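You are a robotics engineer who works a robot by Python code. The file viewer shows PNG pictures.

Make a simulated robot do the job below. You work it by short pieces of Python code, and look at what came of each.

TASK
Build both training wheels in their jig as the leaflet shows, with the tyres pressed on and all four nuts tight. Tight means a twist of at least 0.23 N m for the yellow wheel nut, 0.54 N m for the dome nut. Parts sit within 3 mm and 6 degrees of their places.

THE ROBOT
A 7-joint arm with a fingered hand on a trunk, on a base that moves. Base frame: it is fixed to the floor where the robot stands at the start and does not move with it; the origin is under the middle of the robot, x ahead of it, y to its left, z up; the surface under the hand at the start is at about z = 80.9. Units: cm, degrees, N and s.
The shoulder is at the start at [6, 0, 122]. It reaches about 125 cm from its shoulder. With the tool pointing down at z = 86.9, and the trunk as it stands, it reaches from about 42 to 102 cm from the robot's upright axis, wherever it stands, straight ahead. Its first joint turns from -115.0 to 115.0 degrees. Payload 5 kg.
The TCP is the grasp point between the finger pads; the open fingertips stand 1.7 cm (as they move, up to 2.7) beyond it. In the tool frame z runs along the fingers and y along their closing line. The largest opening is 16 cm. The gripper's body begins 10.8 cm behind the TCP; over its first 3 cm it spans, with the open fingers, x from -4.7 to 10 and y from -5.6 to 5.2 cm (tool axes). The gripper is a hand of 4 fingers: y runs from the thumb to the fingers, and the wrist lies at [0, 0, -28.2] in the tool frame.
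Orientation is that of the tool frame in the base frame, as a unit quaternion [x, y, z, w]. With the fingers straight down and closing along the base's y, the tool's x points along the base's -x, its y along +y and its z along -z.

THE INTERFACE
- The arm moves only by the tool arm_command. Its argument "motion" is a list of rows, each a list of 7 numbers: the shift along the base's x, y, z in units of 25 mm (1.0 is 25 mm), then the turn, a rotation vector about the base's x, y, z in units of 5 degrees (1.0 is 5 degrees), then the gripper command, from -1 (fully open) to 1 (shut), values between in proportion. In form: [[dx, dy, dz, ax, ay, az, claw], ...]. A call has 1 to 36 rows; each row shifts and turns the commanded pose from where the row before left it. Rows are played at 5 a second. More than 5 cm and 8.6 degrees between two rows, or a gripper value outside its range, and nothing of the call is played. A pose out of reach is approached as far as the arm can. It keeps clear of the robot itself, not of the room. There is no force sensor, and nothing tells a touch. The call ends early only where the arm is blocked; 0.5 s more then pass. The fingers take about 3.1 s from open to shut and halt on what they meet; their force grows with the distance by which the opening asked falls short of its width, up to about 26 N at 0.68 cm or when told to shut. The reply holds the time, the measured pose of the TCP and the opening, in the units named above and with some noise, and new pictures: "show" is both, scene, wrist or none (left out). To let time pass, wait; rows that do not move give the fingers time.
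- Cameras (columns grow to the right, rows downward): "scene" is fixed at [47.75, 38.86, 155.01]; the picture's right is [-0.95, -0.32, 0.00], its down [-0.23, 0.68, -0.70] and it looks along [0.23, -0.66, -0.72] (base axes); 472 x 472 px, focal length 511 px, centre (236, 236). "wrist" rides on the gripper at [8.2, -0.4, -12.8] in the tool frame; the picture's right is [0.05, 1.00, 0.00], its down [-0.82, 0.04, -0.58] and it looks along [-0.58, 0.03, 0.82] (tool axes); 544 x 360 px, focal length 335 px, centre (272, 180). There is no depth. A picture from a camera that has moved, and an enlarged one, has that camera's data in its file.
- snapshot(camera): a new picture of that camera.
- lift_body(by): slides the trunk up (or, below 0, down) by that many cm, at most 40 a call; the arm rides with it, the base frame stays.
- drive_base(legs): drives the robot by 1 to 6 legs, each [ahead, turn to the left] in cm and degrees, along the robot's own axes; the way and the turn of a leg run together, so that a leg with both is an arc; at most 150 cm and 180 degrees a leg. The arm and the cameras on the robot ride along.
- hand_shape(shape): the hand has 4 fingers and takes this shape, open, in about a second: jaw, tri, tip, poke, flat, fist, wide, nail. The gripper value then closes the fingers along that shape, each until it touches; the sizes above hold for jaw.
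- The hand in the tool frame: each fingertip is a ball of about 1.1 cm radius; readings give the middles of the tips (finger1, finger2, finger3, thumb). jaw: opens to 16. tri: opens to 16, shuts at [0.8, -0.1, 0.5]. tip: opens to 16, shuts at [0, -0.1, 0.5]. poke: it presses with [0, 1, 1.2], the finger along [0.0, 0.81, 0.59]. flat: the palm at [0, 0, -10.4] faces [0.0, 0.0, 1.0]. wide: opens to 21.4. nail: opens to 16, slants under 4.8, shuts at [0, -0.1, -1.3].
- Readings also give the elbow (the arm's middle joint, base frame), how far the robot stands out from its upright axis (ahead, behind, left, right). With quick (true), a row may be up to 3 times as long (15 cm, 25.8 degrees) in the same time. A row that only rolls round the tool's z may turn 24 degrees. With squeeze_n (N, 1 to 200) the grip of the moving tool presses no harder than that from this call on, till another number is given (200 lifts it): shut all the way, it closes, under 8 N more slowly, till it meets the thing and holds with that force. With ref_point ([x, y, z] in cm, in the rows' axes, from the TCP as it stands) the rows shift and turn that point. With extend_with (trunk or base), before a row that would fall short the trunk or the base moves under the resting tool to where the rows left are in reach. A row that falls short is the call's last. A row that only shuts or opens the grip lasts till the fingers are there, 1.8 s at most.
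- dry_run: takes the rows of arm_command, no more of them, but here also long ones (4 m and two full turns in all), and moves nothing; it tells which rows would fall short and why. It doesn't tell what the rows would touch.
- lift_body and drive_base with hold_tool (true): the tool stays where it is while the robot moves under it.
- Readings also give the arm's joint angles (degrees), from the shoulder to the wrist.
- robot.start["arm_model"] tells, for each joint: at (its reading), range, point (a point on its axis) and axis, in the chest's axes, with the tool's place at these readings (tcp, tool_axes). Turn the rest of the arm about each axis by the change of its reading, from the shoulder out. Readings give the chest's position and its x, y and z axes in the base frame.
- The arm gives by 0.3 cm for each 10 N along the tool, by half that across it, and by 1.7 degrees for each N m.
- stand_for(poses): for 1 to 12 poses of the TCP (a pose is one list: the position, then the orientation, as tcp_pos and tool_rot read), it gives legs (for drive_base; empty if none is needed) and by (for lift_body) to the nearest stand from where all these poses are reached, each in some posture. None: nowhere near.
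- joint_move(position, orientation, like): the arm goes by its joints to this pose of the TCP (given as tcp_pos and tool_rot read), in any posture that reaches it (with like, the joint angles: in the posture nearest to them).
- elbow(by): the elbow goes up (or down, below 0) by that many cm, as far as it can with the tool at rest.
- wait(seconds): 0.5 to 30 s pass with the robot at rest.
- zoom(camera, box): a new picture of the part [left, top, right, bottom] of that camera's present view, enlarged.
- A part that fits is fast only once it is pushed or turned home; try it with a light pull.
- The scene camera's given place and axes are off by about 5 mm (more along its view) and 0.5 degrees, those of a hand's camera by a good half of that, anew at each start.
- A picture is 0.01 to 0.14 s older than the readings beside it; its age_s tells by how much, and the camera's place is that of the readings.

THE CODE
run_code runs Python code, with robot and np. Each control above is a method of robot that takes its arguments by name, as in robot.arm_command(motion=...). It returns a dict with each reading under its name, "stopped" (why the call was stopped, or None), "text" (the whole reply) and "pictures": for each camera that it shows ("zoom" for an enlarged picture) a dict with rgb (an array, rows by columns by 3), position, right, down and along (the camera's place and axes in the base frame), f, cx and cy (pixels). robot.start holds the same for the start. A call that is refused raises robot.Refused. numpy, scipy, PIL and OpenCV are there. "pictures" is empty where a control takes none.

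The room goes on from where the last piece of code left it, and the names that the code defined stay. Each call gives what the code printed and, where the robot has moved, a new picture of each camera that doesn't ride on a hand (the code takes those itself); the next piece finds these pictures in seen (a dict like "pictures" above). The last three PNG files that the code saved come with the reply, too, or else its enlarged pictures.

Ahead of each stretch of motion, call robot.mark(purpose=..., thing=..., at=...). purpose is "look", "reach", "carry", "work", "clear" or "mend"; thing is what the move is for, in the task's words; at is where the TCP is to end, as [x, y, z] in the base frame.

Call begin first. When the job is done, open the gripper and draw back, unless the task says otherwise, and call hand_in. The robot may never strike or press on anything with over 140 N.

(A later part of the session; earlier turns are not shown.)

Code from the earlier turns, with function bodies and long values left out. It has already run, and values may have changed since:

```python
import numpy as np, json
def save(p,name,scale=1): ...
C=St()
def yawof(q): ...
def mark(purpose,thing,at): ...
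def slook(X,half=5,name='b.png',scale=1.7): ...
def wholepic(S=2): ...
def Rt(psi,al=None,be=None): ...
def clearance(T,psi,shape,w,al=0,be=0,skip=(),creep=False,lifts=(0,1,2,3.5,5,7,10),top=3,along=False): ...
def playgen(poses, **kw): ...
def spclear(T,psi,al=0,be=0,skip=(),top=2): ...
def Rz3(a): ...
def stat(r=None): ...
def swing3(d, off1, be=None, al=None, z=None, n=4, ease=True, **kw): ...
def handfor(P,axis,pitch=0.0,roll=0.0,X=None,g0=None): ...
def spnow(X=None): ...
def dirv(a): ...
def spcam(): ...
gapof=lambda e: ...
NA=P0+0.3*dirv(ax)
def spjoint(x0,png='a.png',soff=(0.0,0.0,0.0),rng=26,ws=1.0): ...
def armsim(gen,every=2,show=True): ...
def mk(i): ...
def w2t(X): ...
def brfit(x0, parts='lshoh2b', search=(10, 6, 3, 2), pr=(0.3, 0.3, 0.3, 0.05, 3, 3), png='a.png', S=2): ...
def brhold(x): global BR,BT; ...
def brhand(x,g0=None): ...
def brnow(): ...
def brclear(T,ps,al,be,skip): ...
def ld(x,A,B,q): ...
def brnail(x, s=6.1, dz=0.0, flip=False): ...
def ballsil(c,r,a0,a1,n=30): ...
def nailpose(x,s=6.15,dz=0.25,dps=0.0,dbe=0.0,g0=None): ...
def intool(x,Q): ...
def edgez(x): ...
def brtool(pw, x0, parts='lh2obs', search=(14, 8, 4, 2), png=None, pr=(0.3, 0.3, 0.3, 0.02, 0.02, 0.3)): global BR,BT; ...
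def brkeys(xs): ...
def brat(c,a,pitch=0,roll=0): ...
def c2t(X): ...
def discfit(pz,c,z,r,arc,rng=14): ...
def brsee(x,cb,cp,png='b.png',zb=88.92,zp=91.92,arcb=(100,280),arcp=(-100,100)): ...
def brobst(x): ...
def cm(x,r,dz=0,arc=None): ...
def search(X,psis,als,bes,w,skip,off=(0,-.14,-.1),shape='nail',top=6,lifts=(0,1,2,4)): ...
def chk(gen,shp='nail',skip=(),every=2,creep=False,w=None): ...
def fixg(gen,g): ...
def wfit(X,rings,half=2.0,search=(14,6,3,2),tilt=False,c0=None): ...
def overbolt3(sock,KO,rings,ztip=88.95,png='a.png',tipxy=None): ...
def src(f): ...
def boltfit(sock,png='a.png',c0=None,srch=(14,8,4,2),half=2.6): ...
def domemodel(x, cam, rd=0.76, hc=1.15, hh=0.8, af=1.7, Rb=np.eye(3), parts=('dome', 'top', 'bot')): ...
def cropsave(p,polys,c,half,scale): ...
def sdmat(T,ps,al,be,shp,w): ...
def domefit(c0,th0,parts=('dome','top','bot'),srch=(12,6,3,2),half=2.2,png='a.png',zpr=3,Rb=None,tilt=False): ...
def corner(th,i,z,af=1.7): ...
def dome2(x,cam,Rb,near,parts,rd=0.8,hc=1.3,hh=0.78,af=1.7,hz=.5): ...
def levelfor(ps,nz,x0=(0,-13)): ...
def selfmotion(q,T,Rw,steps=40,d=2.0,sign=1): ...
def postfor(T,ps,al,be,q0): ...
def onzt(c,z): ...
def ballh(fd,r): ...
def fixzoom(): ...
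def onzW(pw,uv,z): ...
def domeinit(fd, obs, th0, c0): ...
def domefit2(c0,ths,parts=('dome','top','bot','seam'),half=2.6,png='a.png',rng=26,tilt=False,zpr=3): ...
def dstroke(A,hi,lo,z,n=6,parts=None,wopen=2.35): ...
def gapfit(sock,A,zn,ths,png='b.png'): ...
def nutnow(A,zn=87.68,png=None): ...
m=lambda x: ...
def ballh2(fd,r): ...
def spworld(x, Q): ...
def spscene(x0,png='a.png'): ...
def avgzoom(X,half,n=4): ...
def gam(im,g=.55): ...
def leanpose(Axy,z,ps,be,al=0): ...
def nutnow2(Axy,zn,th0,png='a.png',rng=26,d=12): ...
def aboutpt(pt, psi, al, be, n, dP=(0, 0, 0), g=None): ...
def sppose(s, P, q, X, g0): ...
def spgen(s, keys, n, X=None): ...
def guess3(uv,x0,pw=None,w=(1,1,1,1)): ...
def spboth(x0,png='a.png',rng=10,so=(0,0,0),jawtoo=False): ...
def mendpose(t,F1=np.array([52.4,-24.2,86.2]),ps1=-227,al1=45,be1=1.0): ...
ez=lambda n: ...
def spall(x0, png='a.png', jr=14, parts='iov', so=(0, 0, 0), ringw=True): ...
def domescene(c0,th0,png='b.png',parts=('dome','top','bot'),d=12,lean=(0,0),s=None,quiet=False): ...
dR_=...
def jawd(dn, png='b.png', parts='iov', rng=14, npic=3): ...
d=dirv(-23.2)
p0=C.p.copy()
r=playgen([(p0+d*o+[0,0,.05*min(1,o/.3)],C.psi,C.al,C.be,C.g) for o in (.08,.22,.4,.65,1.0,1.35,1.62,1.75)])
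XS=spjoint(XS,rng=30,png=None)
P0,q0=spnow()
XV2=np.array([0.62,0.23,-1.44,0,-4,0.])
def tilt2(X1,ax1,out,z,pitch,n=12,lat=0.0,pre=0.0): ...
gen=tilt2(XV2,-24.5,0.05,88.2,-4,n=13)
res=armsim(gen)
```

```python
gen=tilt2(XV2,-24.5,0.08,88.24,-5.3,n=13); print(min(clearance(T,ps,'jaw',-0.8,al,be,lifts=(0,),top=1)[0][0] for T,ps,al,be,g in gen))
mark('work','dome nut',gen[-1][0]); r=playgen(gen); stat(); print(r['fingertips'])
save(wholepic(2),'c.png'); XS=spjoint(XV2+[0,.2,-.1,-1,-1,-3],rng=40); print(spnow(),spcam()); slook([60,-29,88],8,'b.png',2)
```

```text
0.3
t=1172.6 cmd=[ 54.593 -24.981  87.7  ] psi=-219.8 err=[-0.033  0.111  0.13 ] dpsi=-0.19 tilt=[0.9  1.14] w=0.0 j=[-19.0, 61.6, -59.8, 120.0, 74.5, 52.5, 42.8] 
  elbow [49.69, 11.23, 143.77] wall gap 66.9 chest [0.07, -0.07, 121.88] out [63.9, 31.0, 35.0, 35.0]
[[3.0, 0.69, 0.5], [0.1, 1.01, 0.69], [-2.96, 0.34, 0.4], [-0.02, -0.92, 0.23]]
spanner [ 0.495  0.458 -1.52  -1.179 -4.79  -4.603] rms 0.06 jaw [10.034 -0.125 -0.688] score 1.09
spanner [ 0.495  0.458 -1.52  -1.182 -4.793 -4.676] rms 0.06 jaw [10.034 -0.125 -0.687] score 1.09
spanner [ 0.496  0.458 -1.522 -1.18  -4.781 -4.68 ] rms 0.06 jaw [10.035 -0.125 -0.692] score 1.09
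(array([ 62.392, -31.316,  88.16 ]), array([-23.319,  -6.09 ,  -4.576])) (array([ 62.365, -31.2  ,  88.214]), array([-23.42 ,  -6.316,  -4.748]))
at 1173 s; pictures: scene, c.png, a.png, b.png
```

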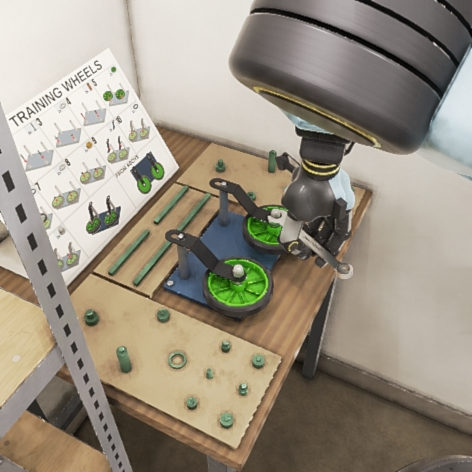

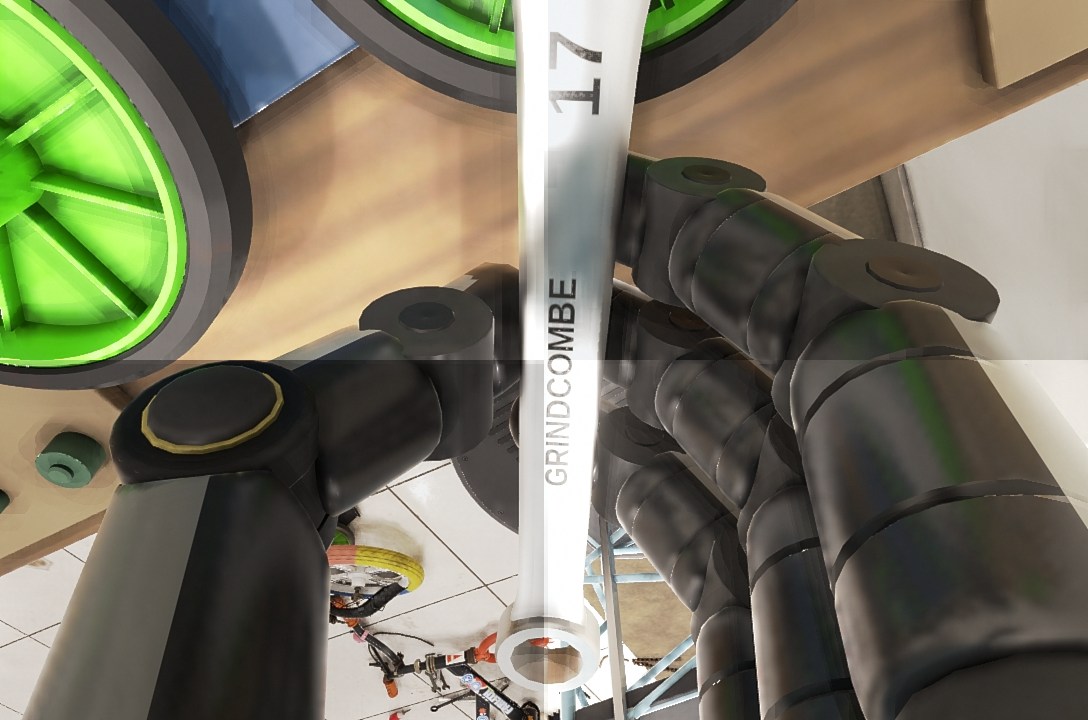

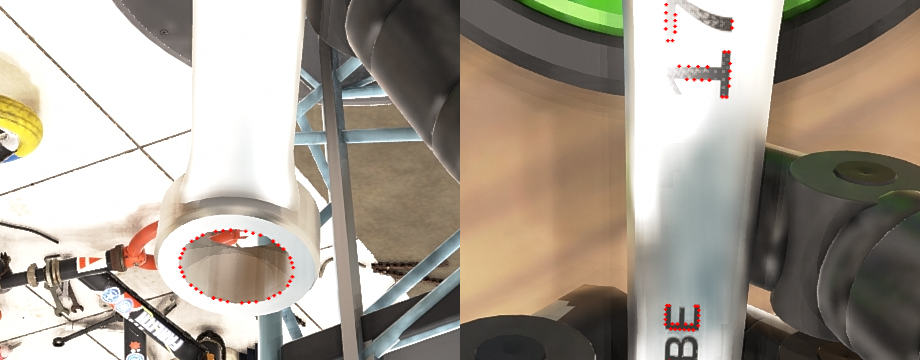

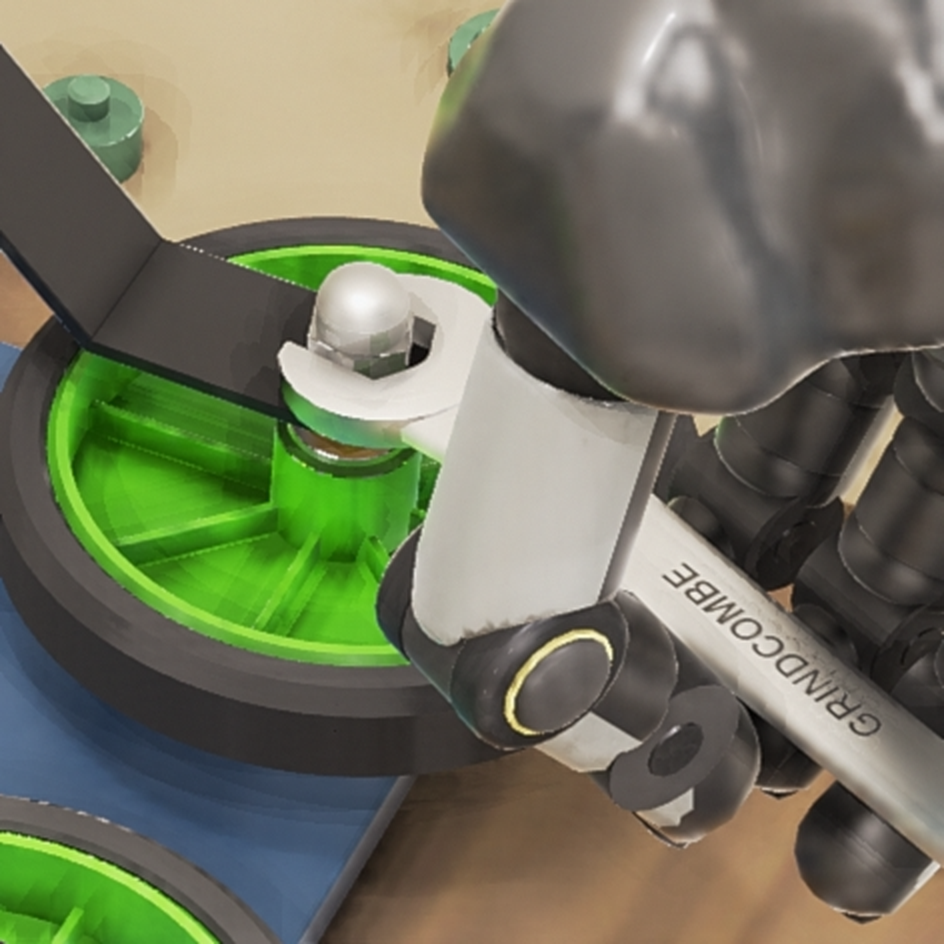

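```python
import io,contextlib
PLOG=[]
def pullcheck(post,png='b.png',rng=30):
    global XS
    with contextlib.redirect_stdout(io.StringIO()): XS=spjoint(XS,rng=rng)
    P,q=spcam(); r=C.last; ft=np.array(r['fingertips']); e=Rt(C.psi).T@(np.array(r['tcp_pos'])-C.p); dp=((yawof(r['tool_rot'])[0]-C.psi+180)%360)-180
    PLOG.append(dict(psi=C.psi,XS=XS.copy(),P=P,q=q,ft=ft,e=e,dp=dp))
    print(f'  psi {C.psi:.1f} axis {q[0]:.1f} lag {q[0]-C.psi-195.3:.1f} pitch {q[1]:.1f} roll {q[2]:.1f} jaw',P.round(2),'XS',XS.round(2),'tips y',ft[:,1],'err',e.round(2))
    if png: slook(post,8,png,2)
postR=np.array([68.0,-32.1,89]); postL=np.array([70.3,-16.2,89])
NA[:]=[62.72,-31.48,88.2]; pullcheck(postR,'c.png')
mark('work','dome nut',NA+Rz3(-30)@(C.p-NA))
r=swing3(-6,None,n=3); pullcheck(postR)
```

```text
psi -219.8 axis -23.4 lag 1.1 pitch -6.4 roll -4.7 jaw [ 62.36 -31.2   88.19] XS [ 0.49  0.46 -1.51 -1.17 -4.85 -4.6 ] tips y [ 0.69  1.01  0.34 -0.92] err [-0.1  -0.06 -0.13]
t=1173.7 cmd=[ 55.316 -24.167  87.7  ] psi=-225.8 err=[-0.016  0.147  0.13 ] dpsi=-0.10 tilt=[1.23 0.85] w=0.0 j=[-20.0, 62.0, -60.2, 119.7, 75.2, 53.3, 49.1] 
  psi -225.8 axis -28.5 lag 2.0 pitch -5.9 roll -2.9 jaw [ 62.49 -31.12  88.26] XS [ 0.46  0.51 -1.55 -2.03 -4.53 -3.32] tips y [ 0.69  1.01  0.34 -0.92] err [-0.12 -0.09 -0.13]
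at 1174 s; pictures: scene, c.png, a.png, b.png
```

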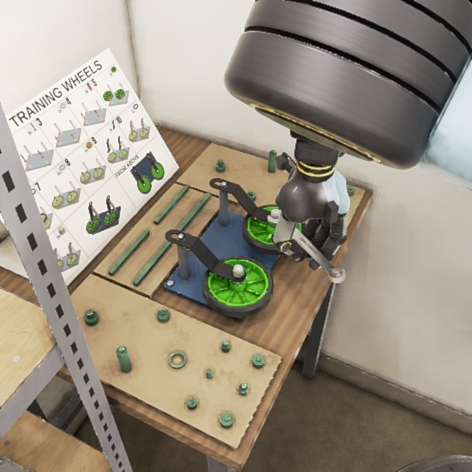

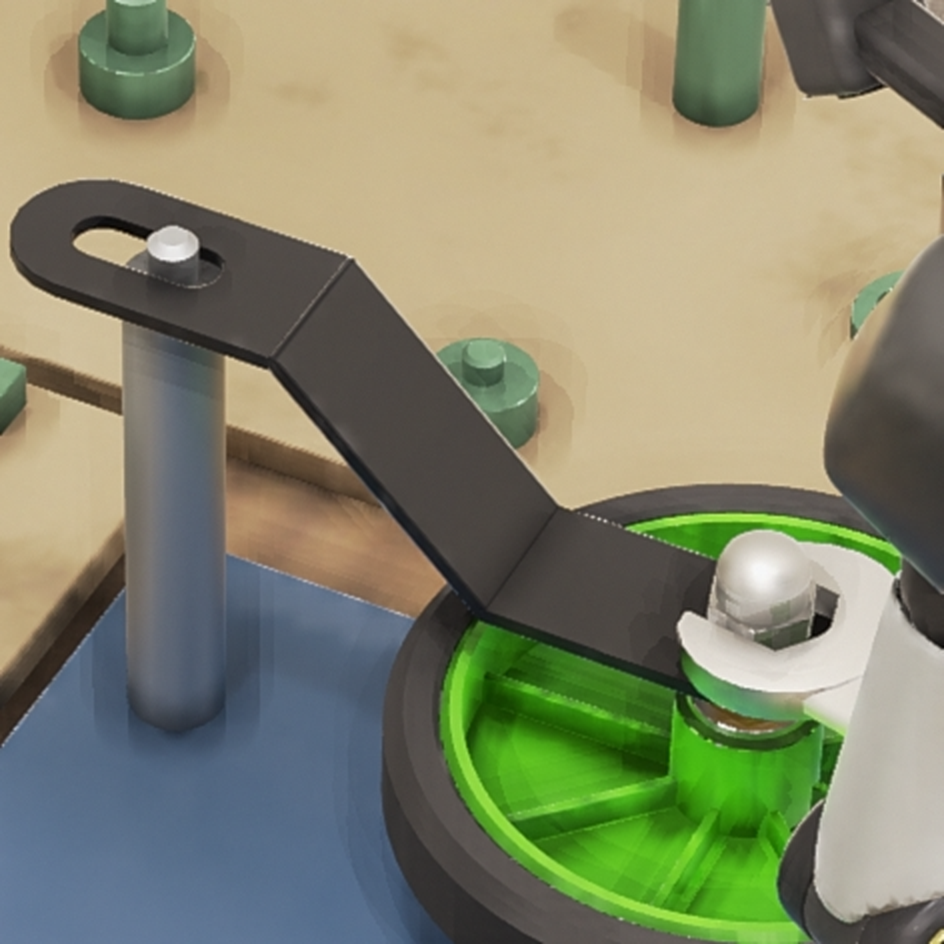

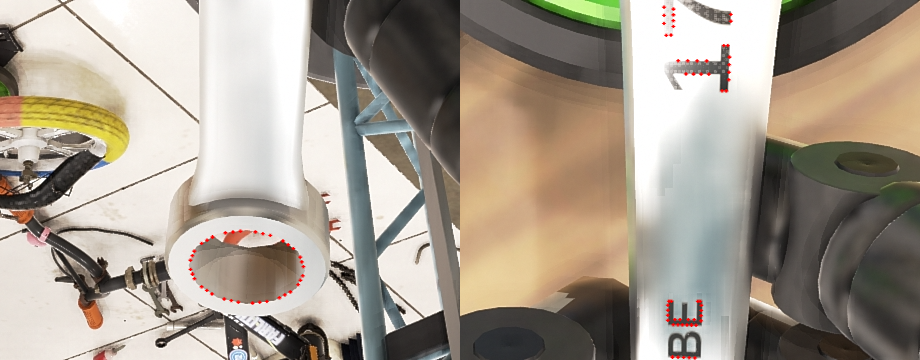

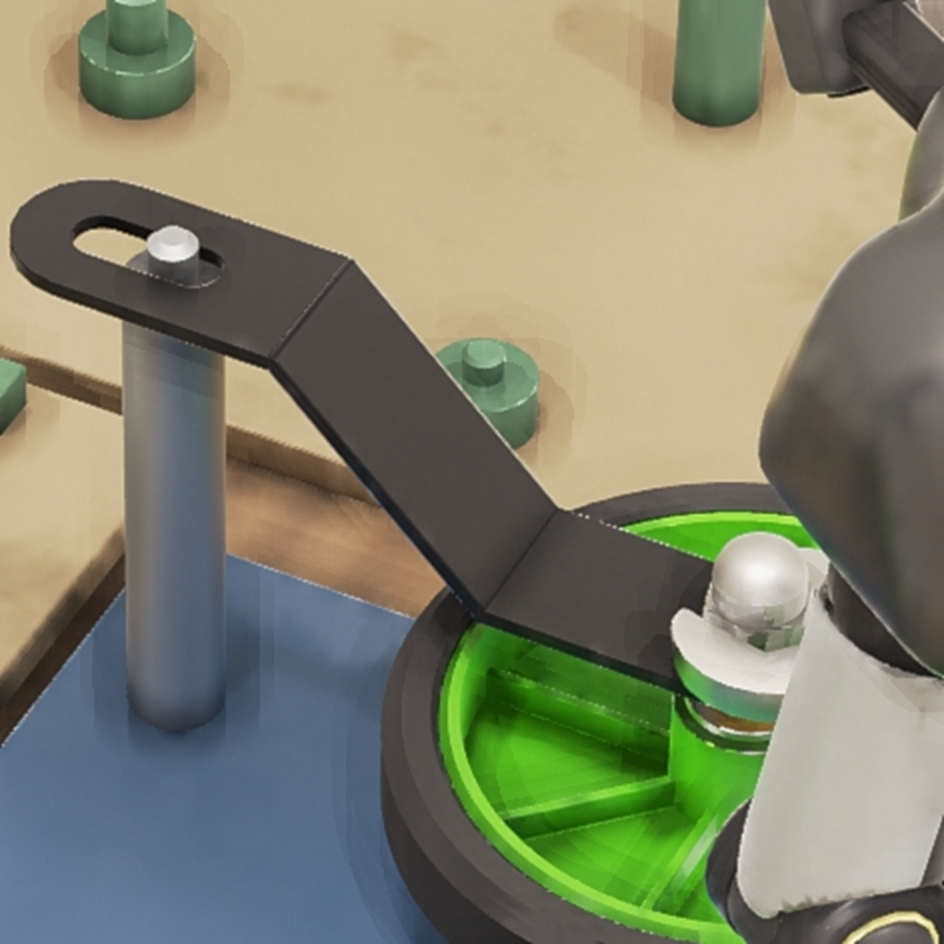

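```python
for k in range(3):
    r=swing3(-5,None,n=2); pullcheck(postR); o=PLOG[-1]
    if o['ft'][2,1]>0.5 or o['XS'][3]<-4.2 or o['XS'][2]<-1.85: break
```

```text
t=1174.6 cmd=[ 55.982 -23.55   87.7  ] psi=-230.8 err=[-0.212 -0.09  -0.03 ] dpsi=0.23 tilt=[1.37 0.75] w=0.0 j=[-20.7, 62.4, -60.3, 119.3, 75.2, 53.8, 54.9] 
  psi -230.8 axis -32.3 lag 3.2 pitch -6.3 roll -3.2 jaw [ 62.54 -30.97  88.32] XS [ 0.5   0.65 -1.59 -3.05 -4.77 -3.47] tips y [ 0.69  1.01  0.55 -0.92] err [-0.06  0.22  0.03]
at 1175 s; pictures: scene, a.png, b.png
```

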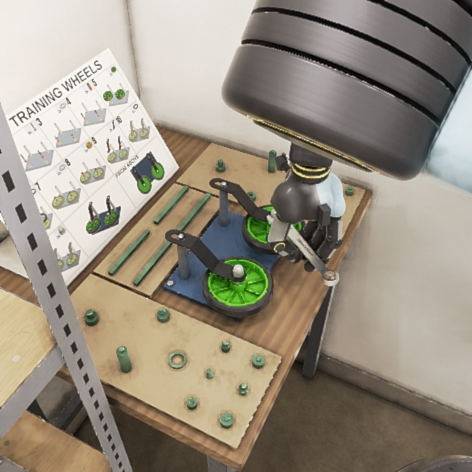

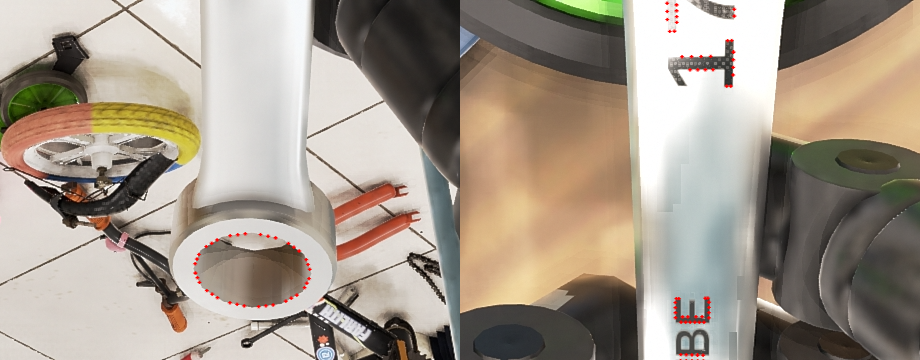

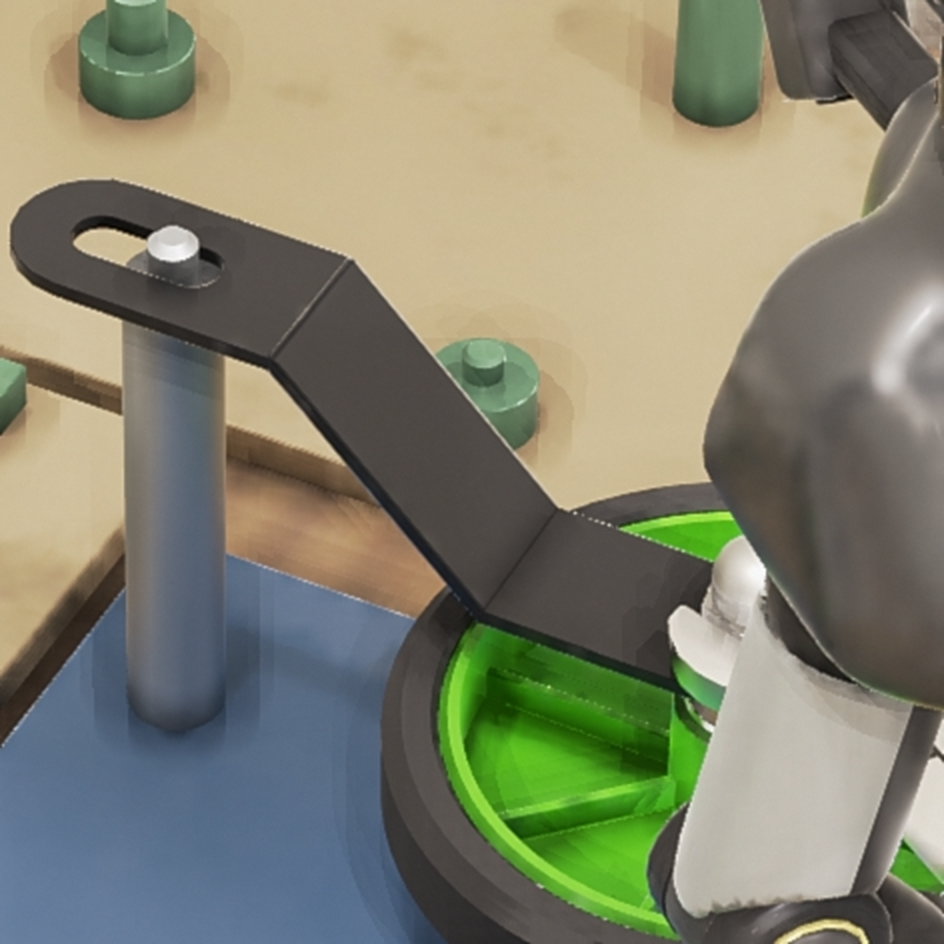

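```python
r=swing3(-5,None,n=2); pullcheck(postR)
```

```text
t=1175.3 cmd=[ 56.699 -22.993  87.7  ] psi=-235.8 err=[-0.169 -0.067 -0.01 ] dpsi=0.36 tilt=[1.14 0.69] w=0.0 j=[-21.6, 63.3, -60.7, 118.8, 76.2, 54.5, 60.2] 
  psi -235.8 axis -36.2 lag 4.3 pitch -6.8 roll -3.5 jaw [ 62.46 -30.98  88.29] XS [ 0.48  0.77 -1.7  -3.91 -5.44 -3.73] tips y [ 0.88  1.01  0.59 -0.92] err [-0.04  0.18  0.01]
at 1175 s; pictures: scene, a.png, b.png
```

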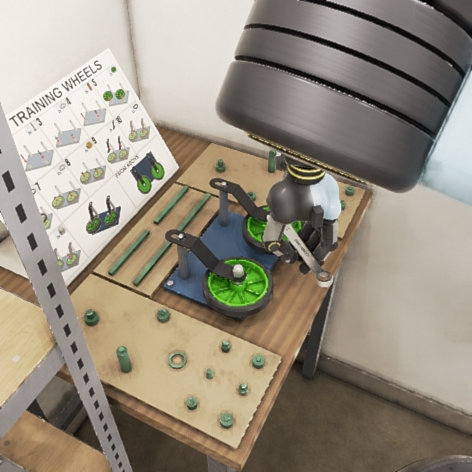

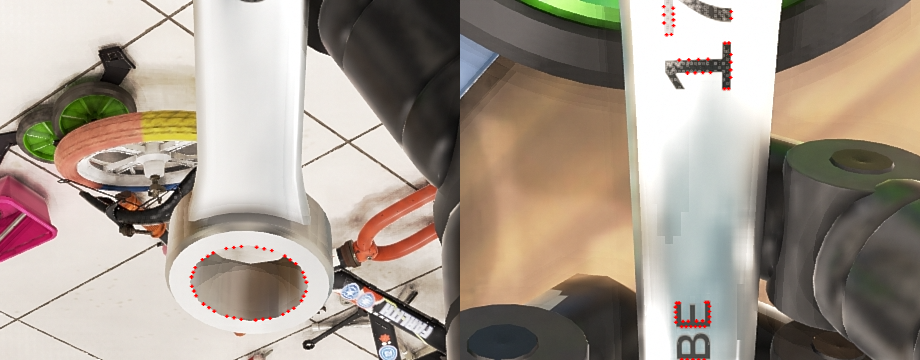

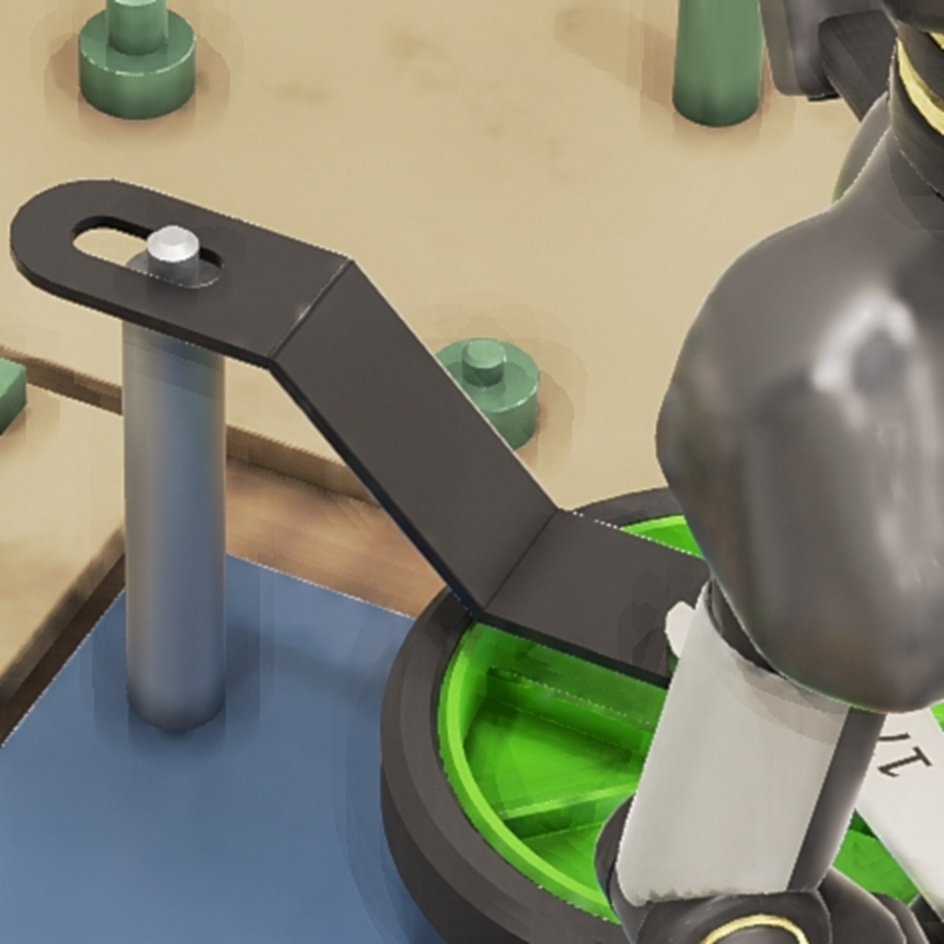

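```python
for k in range(2):
    r=swing3(-5,None,n=2); pullcheck(postR); o=PLOG[-1]
    if o['ft'][2,1]>0.95 or o['XS'][3]<-6.5 or o['XS'][2]<-2.2: break
```

```text
t=1176.1 cmd=[ 57.461 -22.5    87.7  ] psi=-240.8 err=[-0.241  0.     0.07 ] dpsi=0.39 tilt=[1.39 0.78] w=0.0 j=[-22.2, 63.7, -60.9, 118.0, 75.8, 55.1, 66.7] 
  psi -240.8 axis -40.1 lag 5.4 pitch -7.2 roll -3.6 jaw [ 62.69 -30.82  88.42] XS [ 0.54  0.87 -1.75 -4.99 -5.58 -3.77] tips y [ 0.88  1.01  0.66 -0.92] err [-0.12  0.21 -0.07]
t=1177.0 cmd=[ 58.264 -22.076  87.7  ] psi=-245.8 err=[-0.184 -0.094  0.14 ] dpsi=0.55 tilt=[1.33 0.37] w=0.0 j=[-23.0, 64.3, -61.5, 117.4, 76.5, 55.8, 72.2] 
  psi -245.8 axis -44.3 lag 6.2 pitch -7.8 roll -3.9 jaw [ 62.76 -31.04  88.26] XS [ 0.57  1.   -1.82 -5.78 -6.45 -4.27] tips y [ 0.88  1.01  0.76 -0.92] err [ 0.01  0.21 -0.14]
at 1177 s; pictures: scene, a.png, b.png
```

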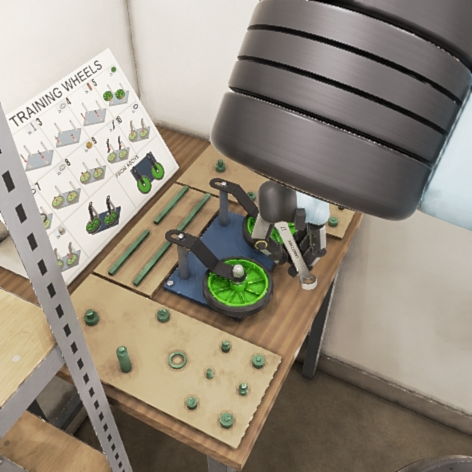

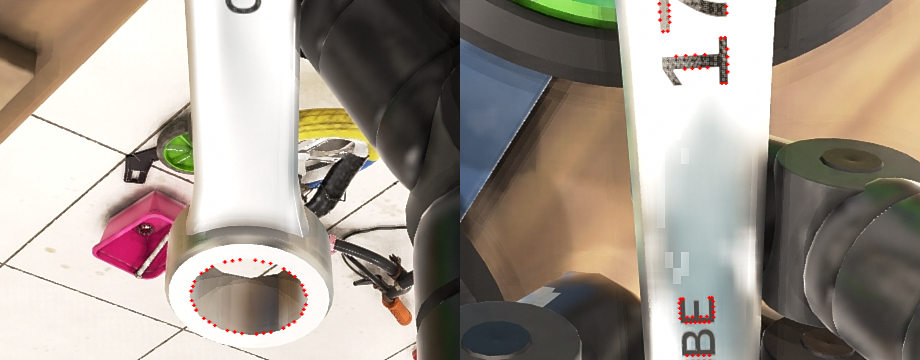

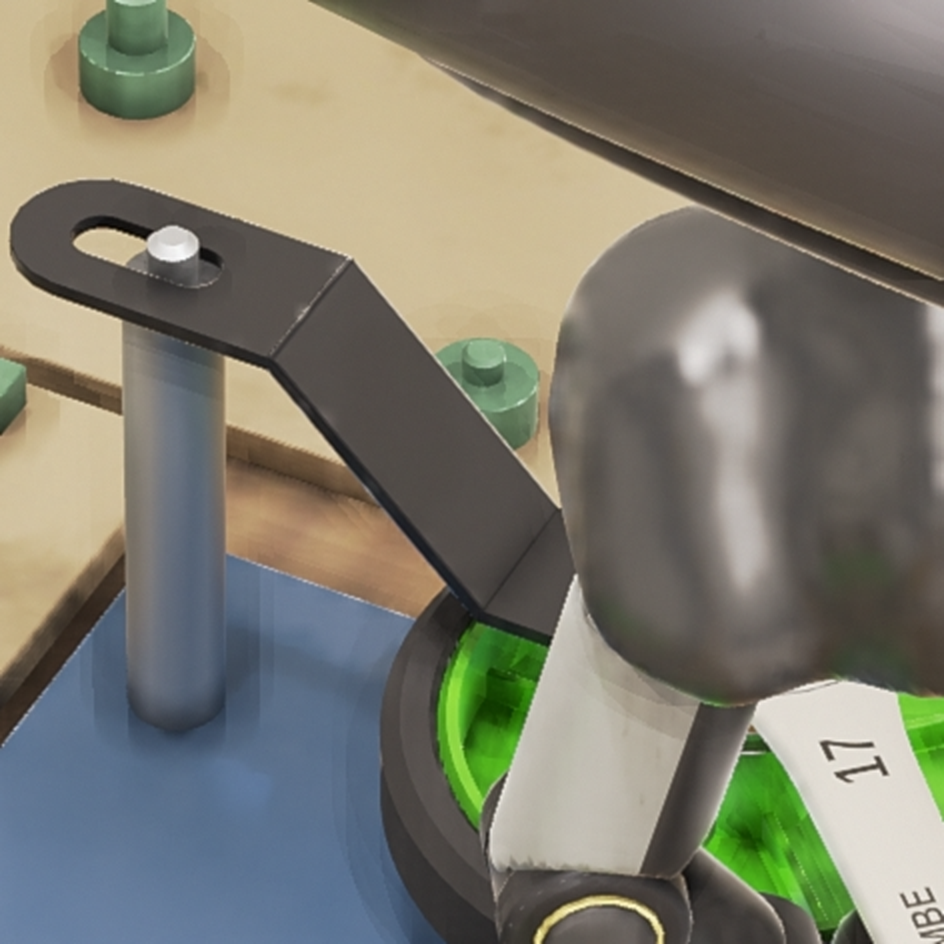

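```python
off=Rt(C.psi).T@(NA-C.p)
for ps in np.arange(C.psi-5,-286,-5): T=NA-Rt(ps)@off; print(round(ps),T.round(2),clearance(T,ps,'jaw',-0.4,C.al,C.be,lifts=(0,),top=3))
for k in range(2):
    r=swing3(-5,None,n=2); pullcheck(postR); o=PLOG[-1]
    if o['ft'][2,1]>1.15 or o['XS'][3]<-9 or o['XS'][2]<-2.5: break
save(wholepic(2),'c.png')
```

```text
-251 [ 59.1  -21.72  87.7 ] [(0.51, 'wheelR', 'outer'), (0.76, 'wheelL', 'thumb'), (3.17, 'dL', 'thumb')]
-256 [ 59.96 -21.45  87.7 ] [(0.39, 'wheelL', 'thumb'), (0.51, 'wheelR', 'outer'), (2.99, 'dL', 'thumb')]
-261 [ 60.85 -21.24  87.7 ] [(0.25, 'wheelL', 'thumb'), (0.51, 'wheelR', 'outer'), (2.96, 'dL', 'thumb')]
-266 [ 61.75 -21.12  87.7 ] [(0.25, 'wheelL', 'thumb'), (0.51, 'wheelR', 'outer'), (2.06, 'bkL', 'outer')]
-271 [ 62.66 -21.07  87.7 ] [(0.23, 'wheelL', 'mid'), (0.51, 'wheelR', 'outer'), (1.01, 'bkL', 'outer')]
-276 [ 63.56 -21.11  87.7 ] [(0.22, 'wheelL', 'mid'), (0.28, 'bkL', 'outer'), (0.51, 'wheelR', 'outer')]
-281 [ 64.46 -21.22  87.7 ] [(0.13, 'bkL', 'outer'), (0.22, 'wheelL', 'mid'), (0.51, 'wheelR', 'outer')]
-286 [ 65.35 -21.41  87.7 ] [(0.11, 'bkL', 'outer'), (0.22, 'wheelL', 'mid'), (0.51, 'wheelR', 'outer')]
t=1177.7 cmd=[ 59.101 -21.724  87.7  ] psi=-250.8 err=[-0.271 -0.116  0.04 ] dpsi=0.50 tilt=[1.57 0.44] w=0.0 j=[-23.3, 64.7, -61.7, 116.5, 76.2, 56.5, 78.1] 
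  psi -250.8 axis -48.8 lag 6.7 pitch -7.6 roll -3.8 jaw [ 62.61 -30.98  88.42] XS [ 0.59  1.09 -1.89 -6.51 -6.36 -4.24] tips y [ 0.88  1.01  0.88 -0.92] err [ 0.02  0.29 -0.04]
t=1178.8 cmd=[ 59.965 -21.445  87.7  ] psi=-255.8 err=[-0.375  0.035 -0.06 ] dpsi=0.66 tilt=[1.45 0.19] w=0.0 j=[-23.7, 65.0, -61.8, 115.7, 76.4, 56.8, 83.9] 
  psi -255.8 axis -53.4 lag 7.1 pitch -7.9 roll -4.0 jaw [ 62.62 -30.87  88.21] XS [ 0.58  1.15 -1.88 -6.52 -6.55 -4.46] tips y [ 0.88  1.01  1.01 -0.92] err [-0.12  0.35  0.06]
at 1179 s; pictures: scene, a.png, b.png, c.png
```

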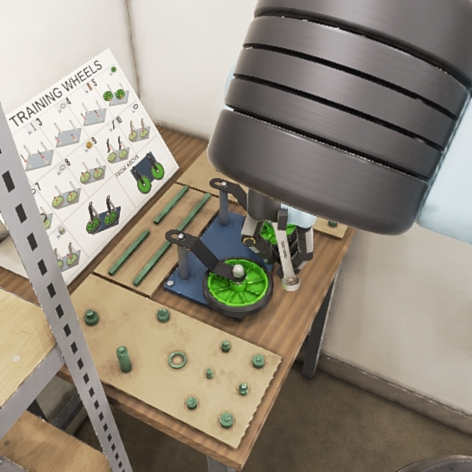

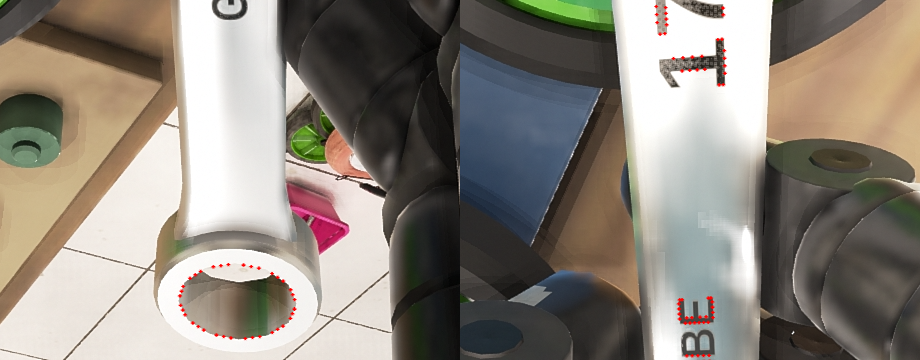

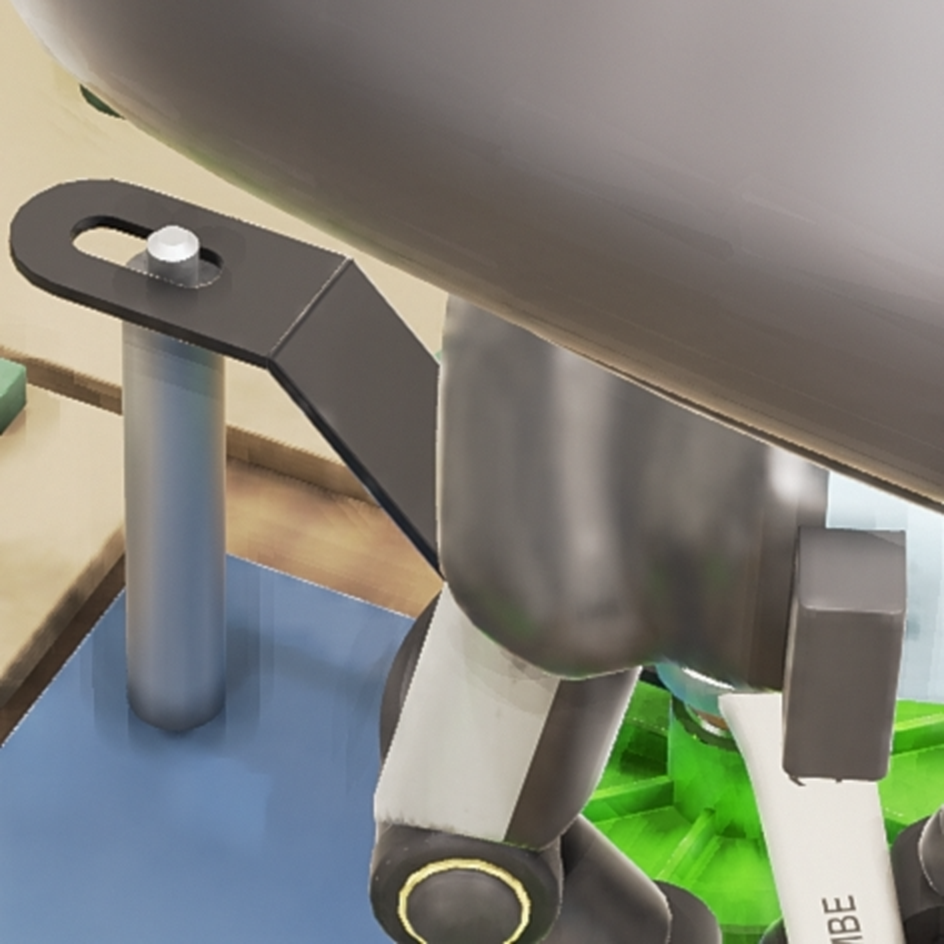

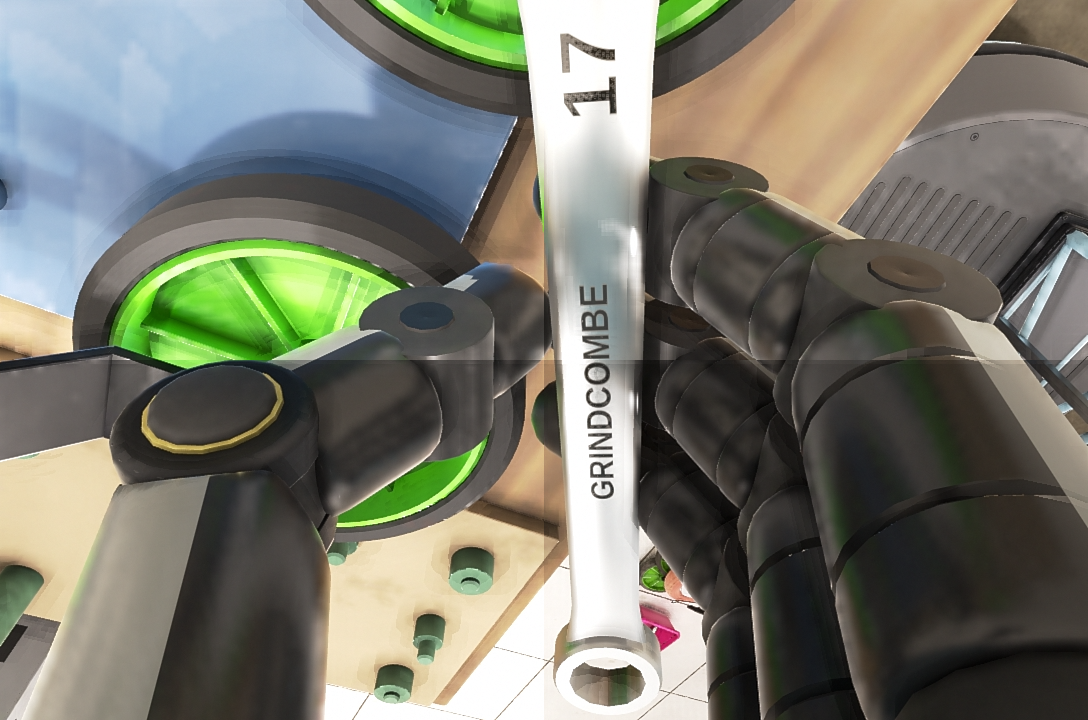

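```python
r=swing3(-6,None,z=NA[2]+0.06,n=3); pullcheck(postR); print(r['fingertips']); save(wholepic(2),'c.png')
```

```text
t=1179.9 cmd=[ 61.029 -21.212  87.76 ] psi=-261.8 err=[-0.549 -0.108 -0.01 ] dpsi=0.56 tilt=[ 1.3  -0.06] w=0.0 j=[-24.3, 65.9, -62.5, 114.8, 77.0, 57.7, 90.6] 
  psi -261.8 axis -57.4 lag 9.1 pitch -8.1 roll -4.4 jaw [ 62.7  -30.91  88.26] XS [ 0.58  1.26 -1.9  -8.42 -6.81 -5.02] tips y [ 0.88  1.12  1.22 -0.92] err [0.03 0.56 0.01]
[[2.96, 0.88, 0.48], [0.01, 1.12, 0.58], [-3.08, 1.22, 0.75], [-0.02, -0.92, 0.23]]
at 1180 s; pictures: scene, a.png, b.png, c.png
```

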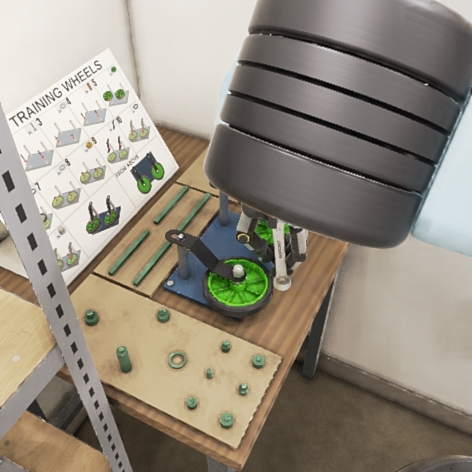

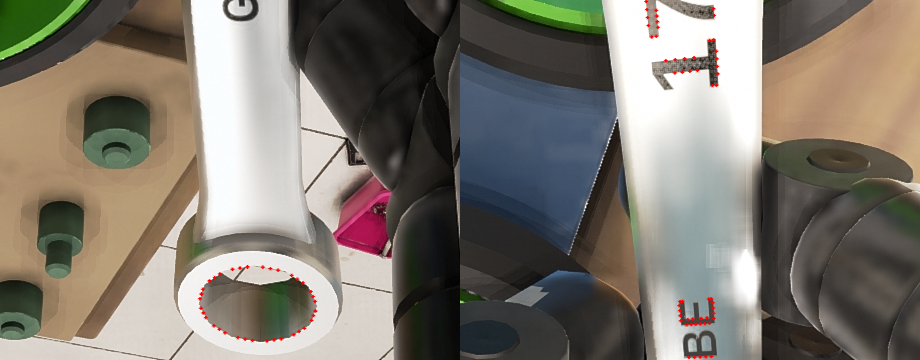

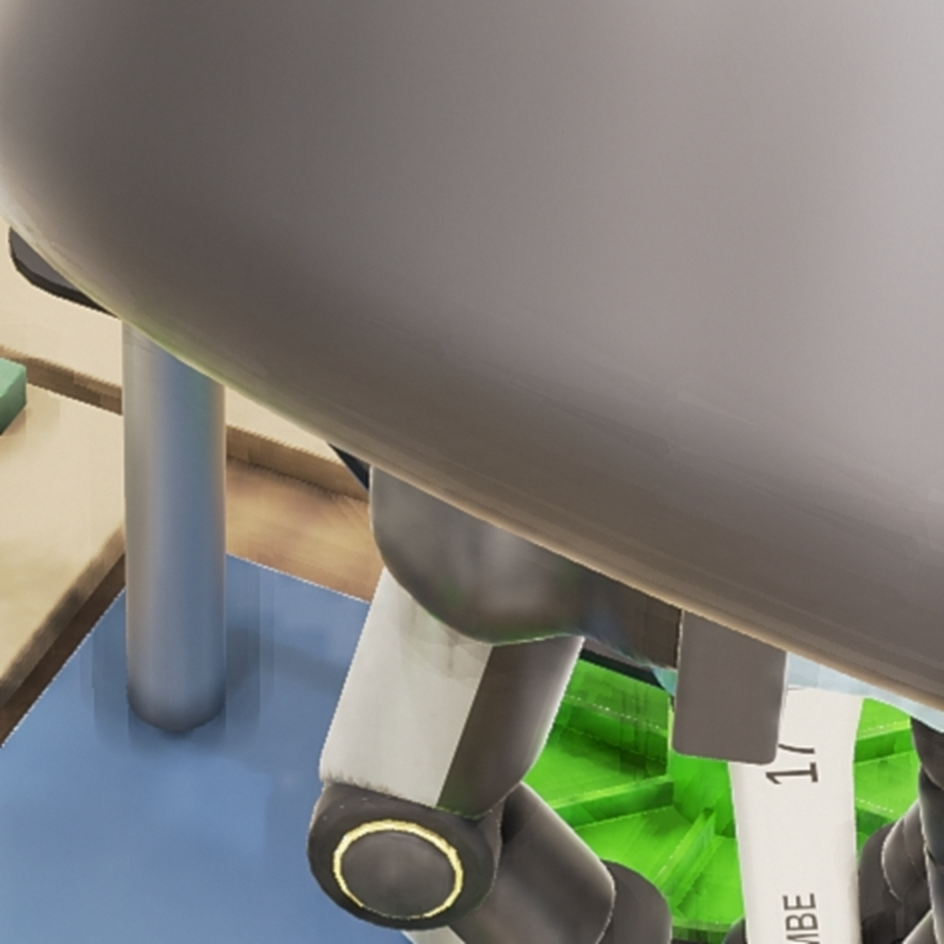

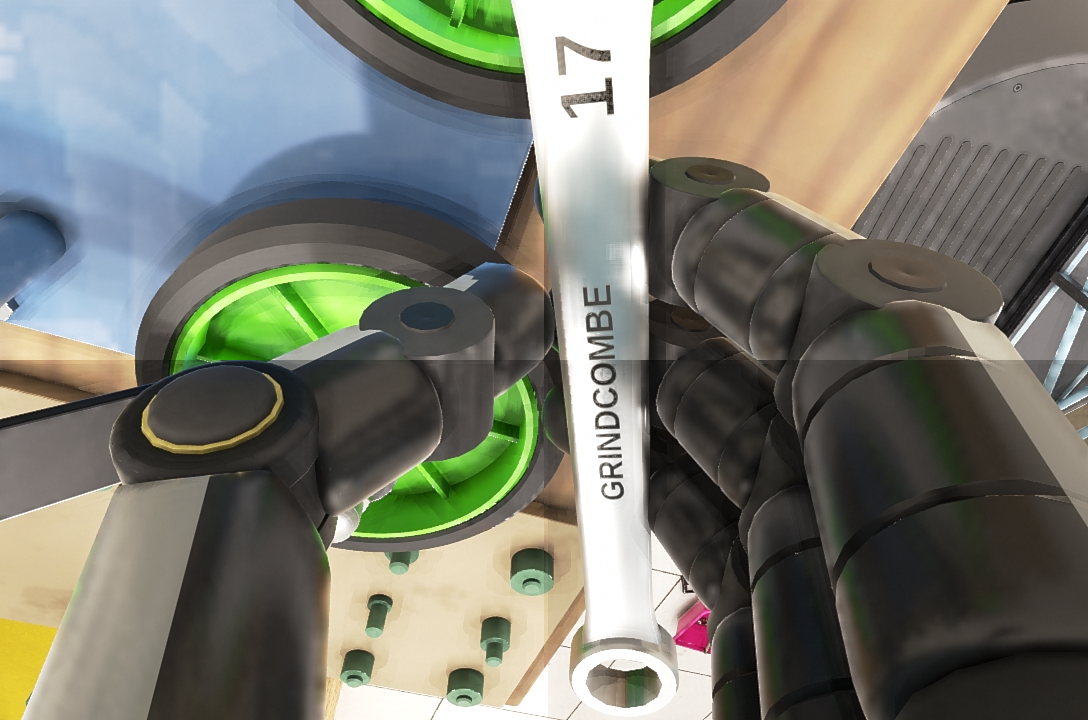

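```python
mark('clear','dome nut',NA+Rz3(11)@(C.p-NA))
r=swing3(10.5,None,z=NA[2]-0.06,n=5); pullcheck(postR,rng=50); print(r['fingertips']); save(wholepic(2),'c.png')
```

```text
t=1181.3 cmd=[ 59.186 -21.692  87.7  ] psi=-251.3 err=[-0.216 -0.048 -0.01 ] dpsi=-0.31 tilt=[1.25 0.37] w=0.0 j=[-23.3, 64.6, -61.5, 116.3, 76.1, 56.2, 79.8] 
  psi -251.3 axis -49.1 lag 6.9 pitch -5.0 roll -8.0 jaw [ 63.4  -31.08  88.89] XS [ 0.76  0.61 -2.05 -7.13 -3.52 -8.25] tips y [ 0.74  1.12  0.38 -0.92] err [-0.02  0.22  0.01]
[[3.01, 0.74, 0.52], [0.01, 1.12, 0.58], [-3.02, 0.38, 0.43], [-0.02, -0.92, 0.23]]
at 1181 s; pictures: scene, a.png, b.png, c.png
```

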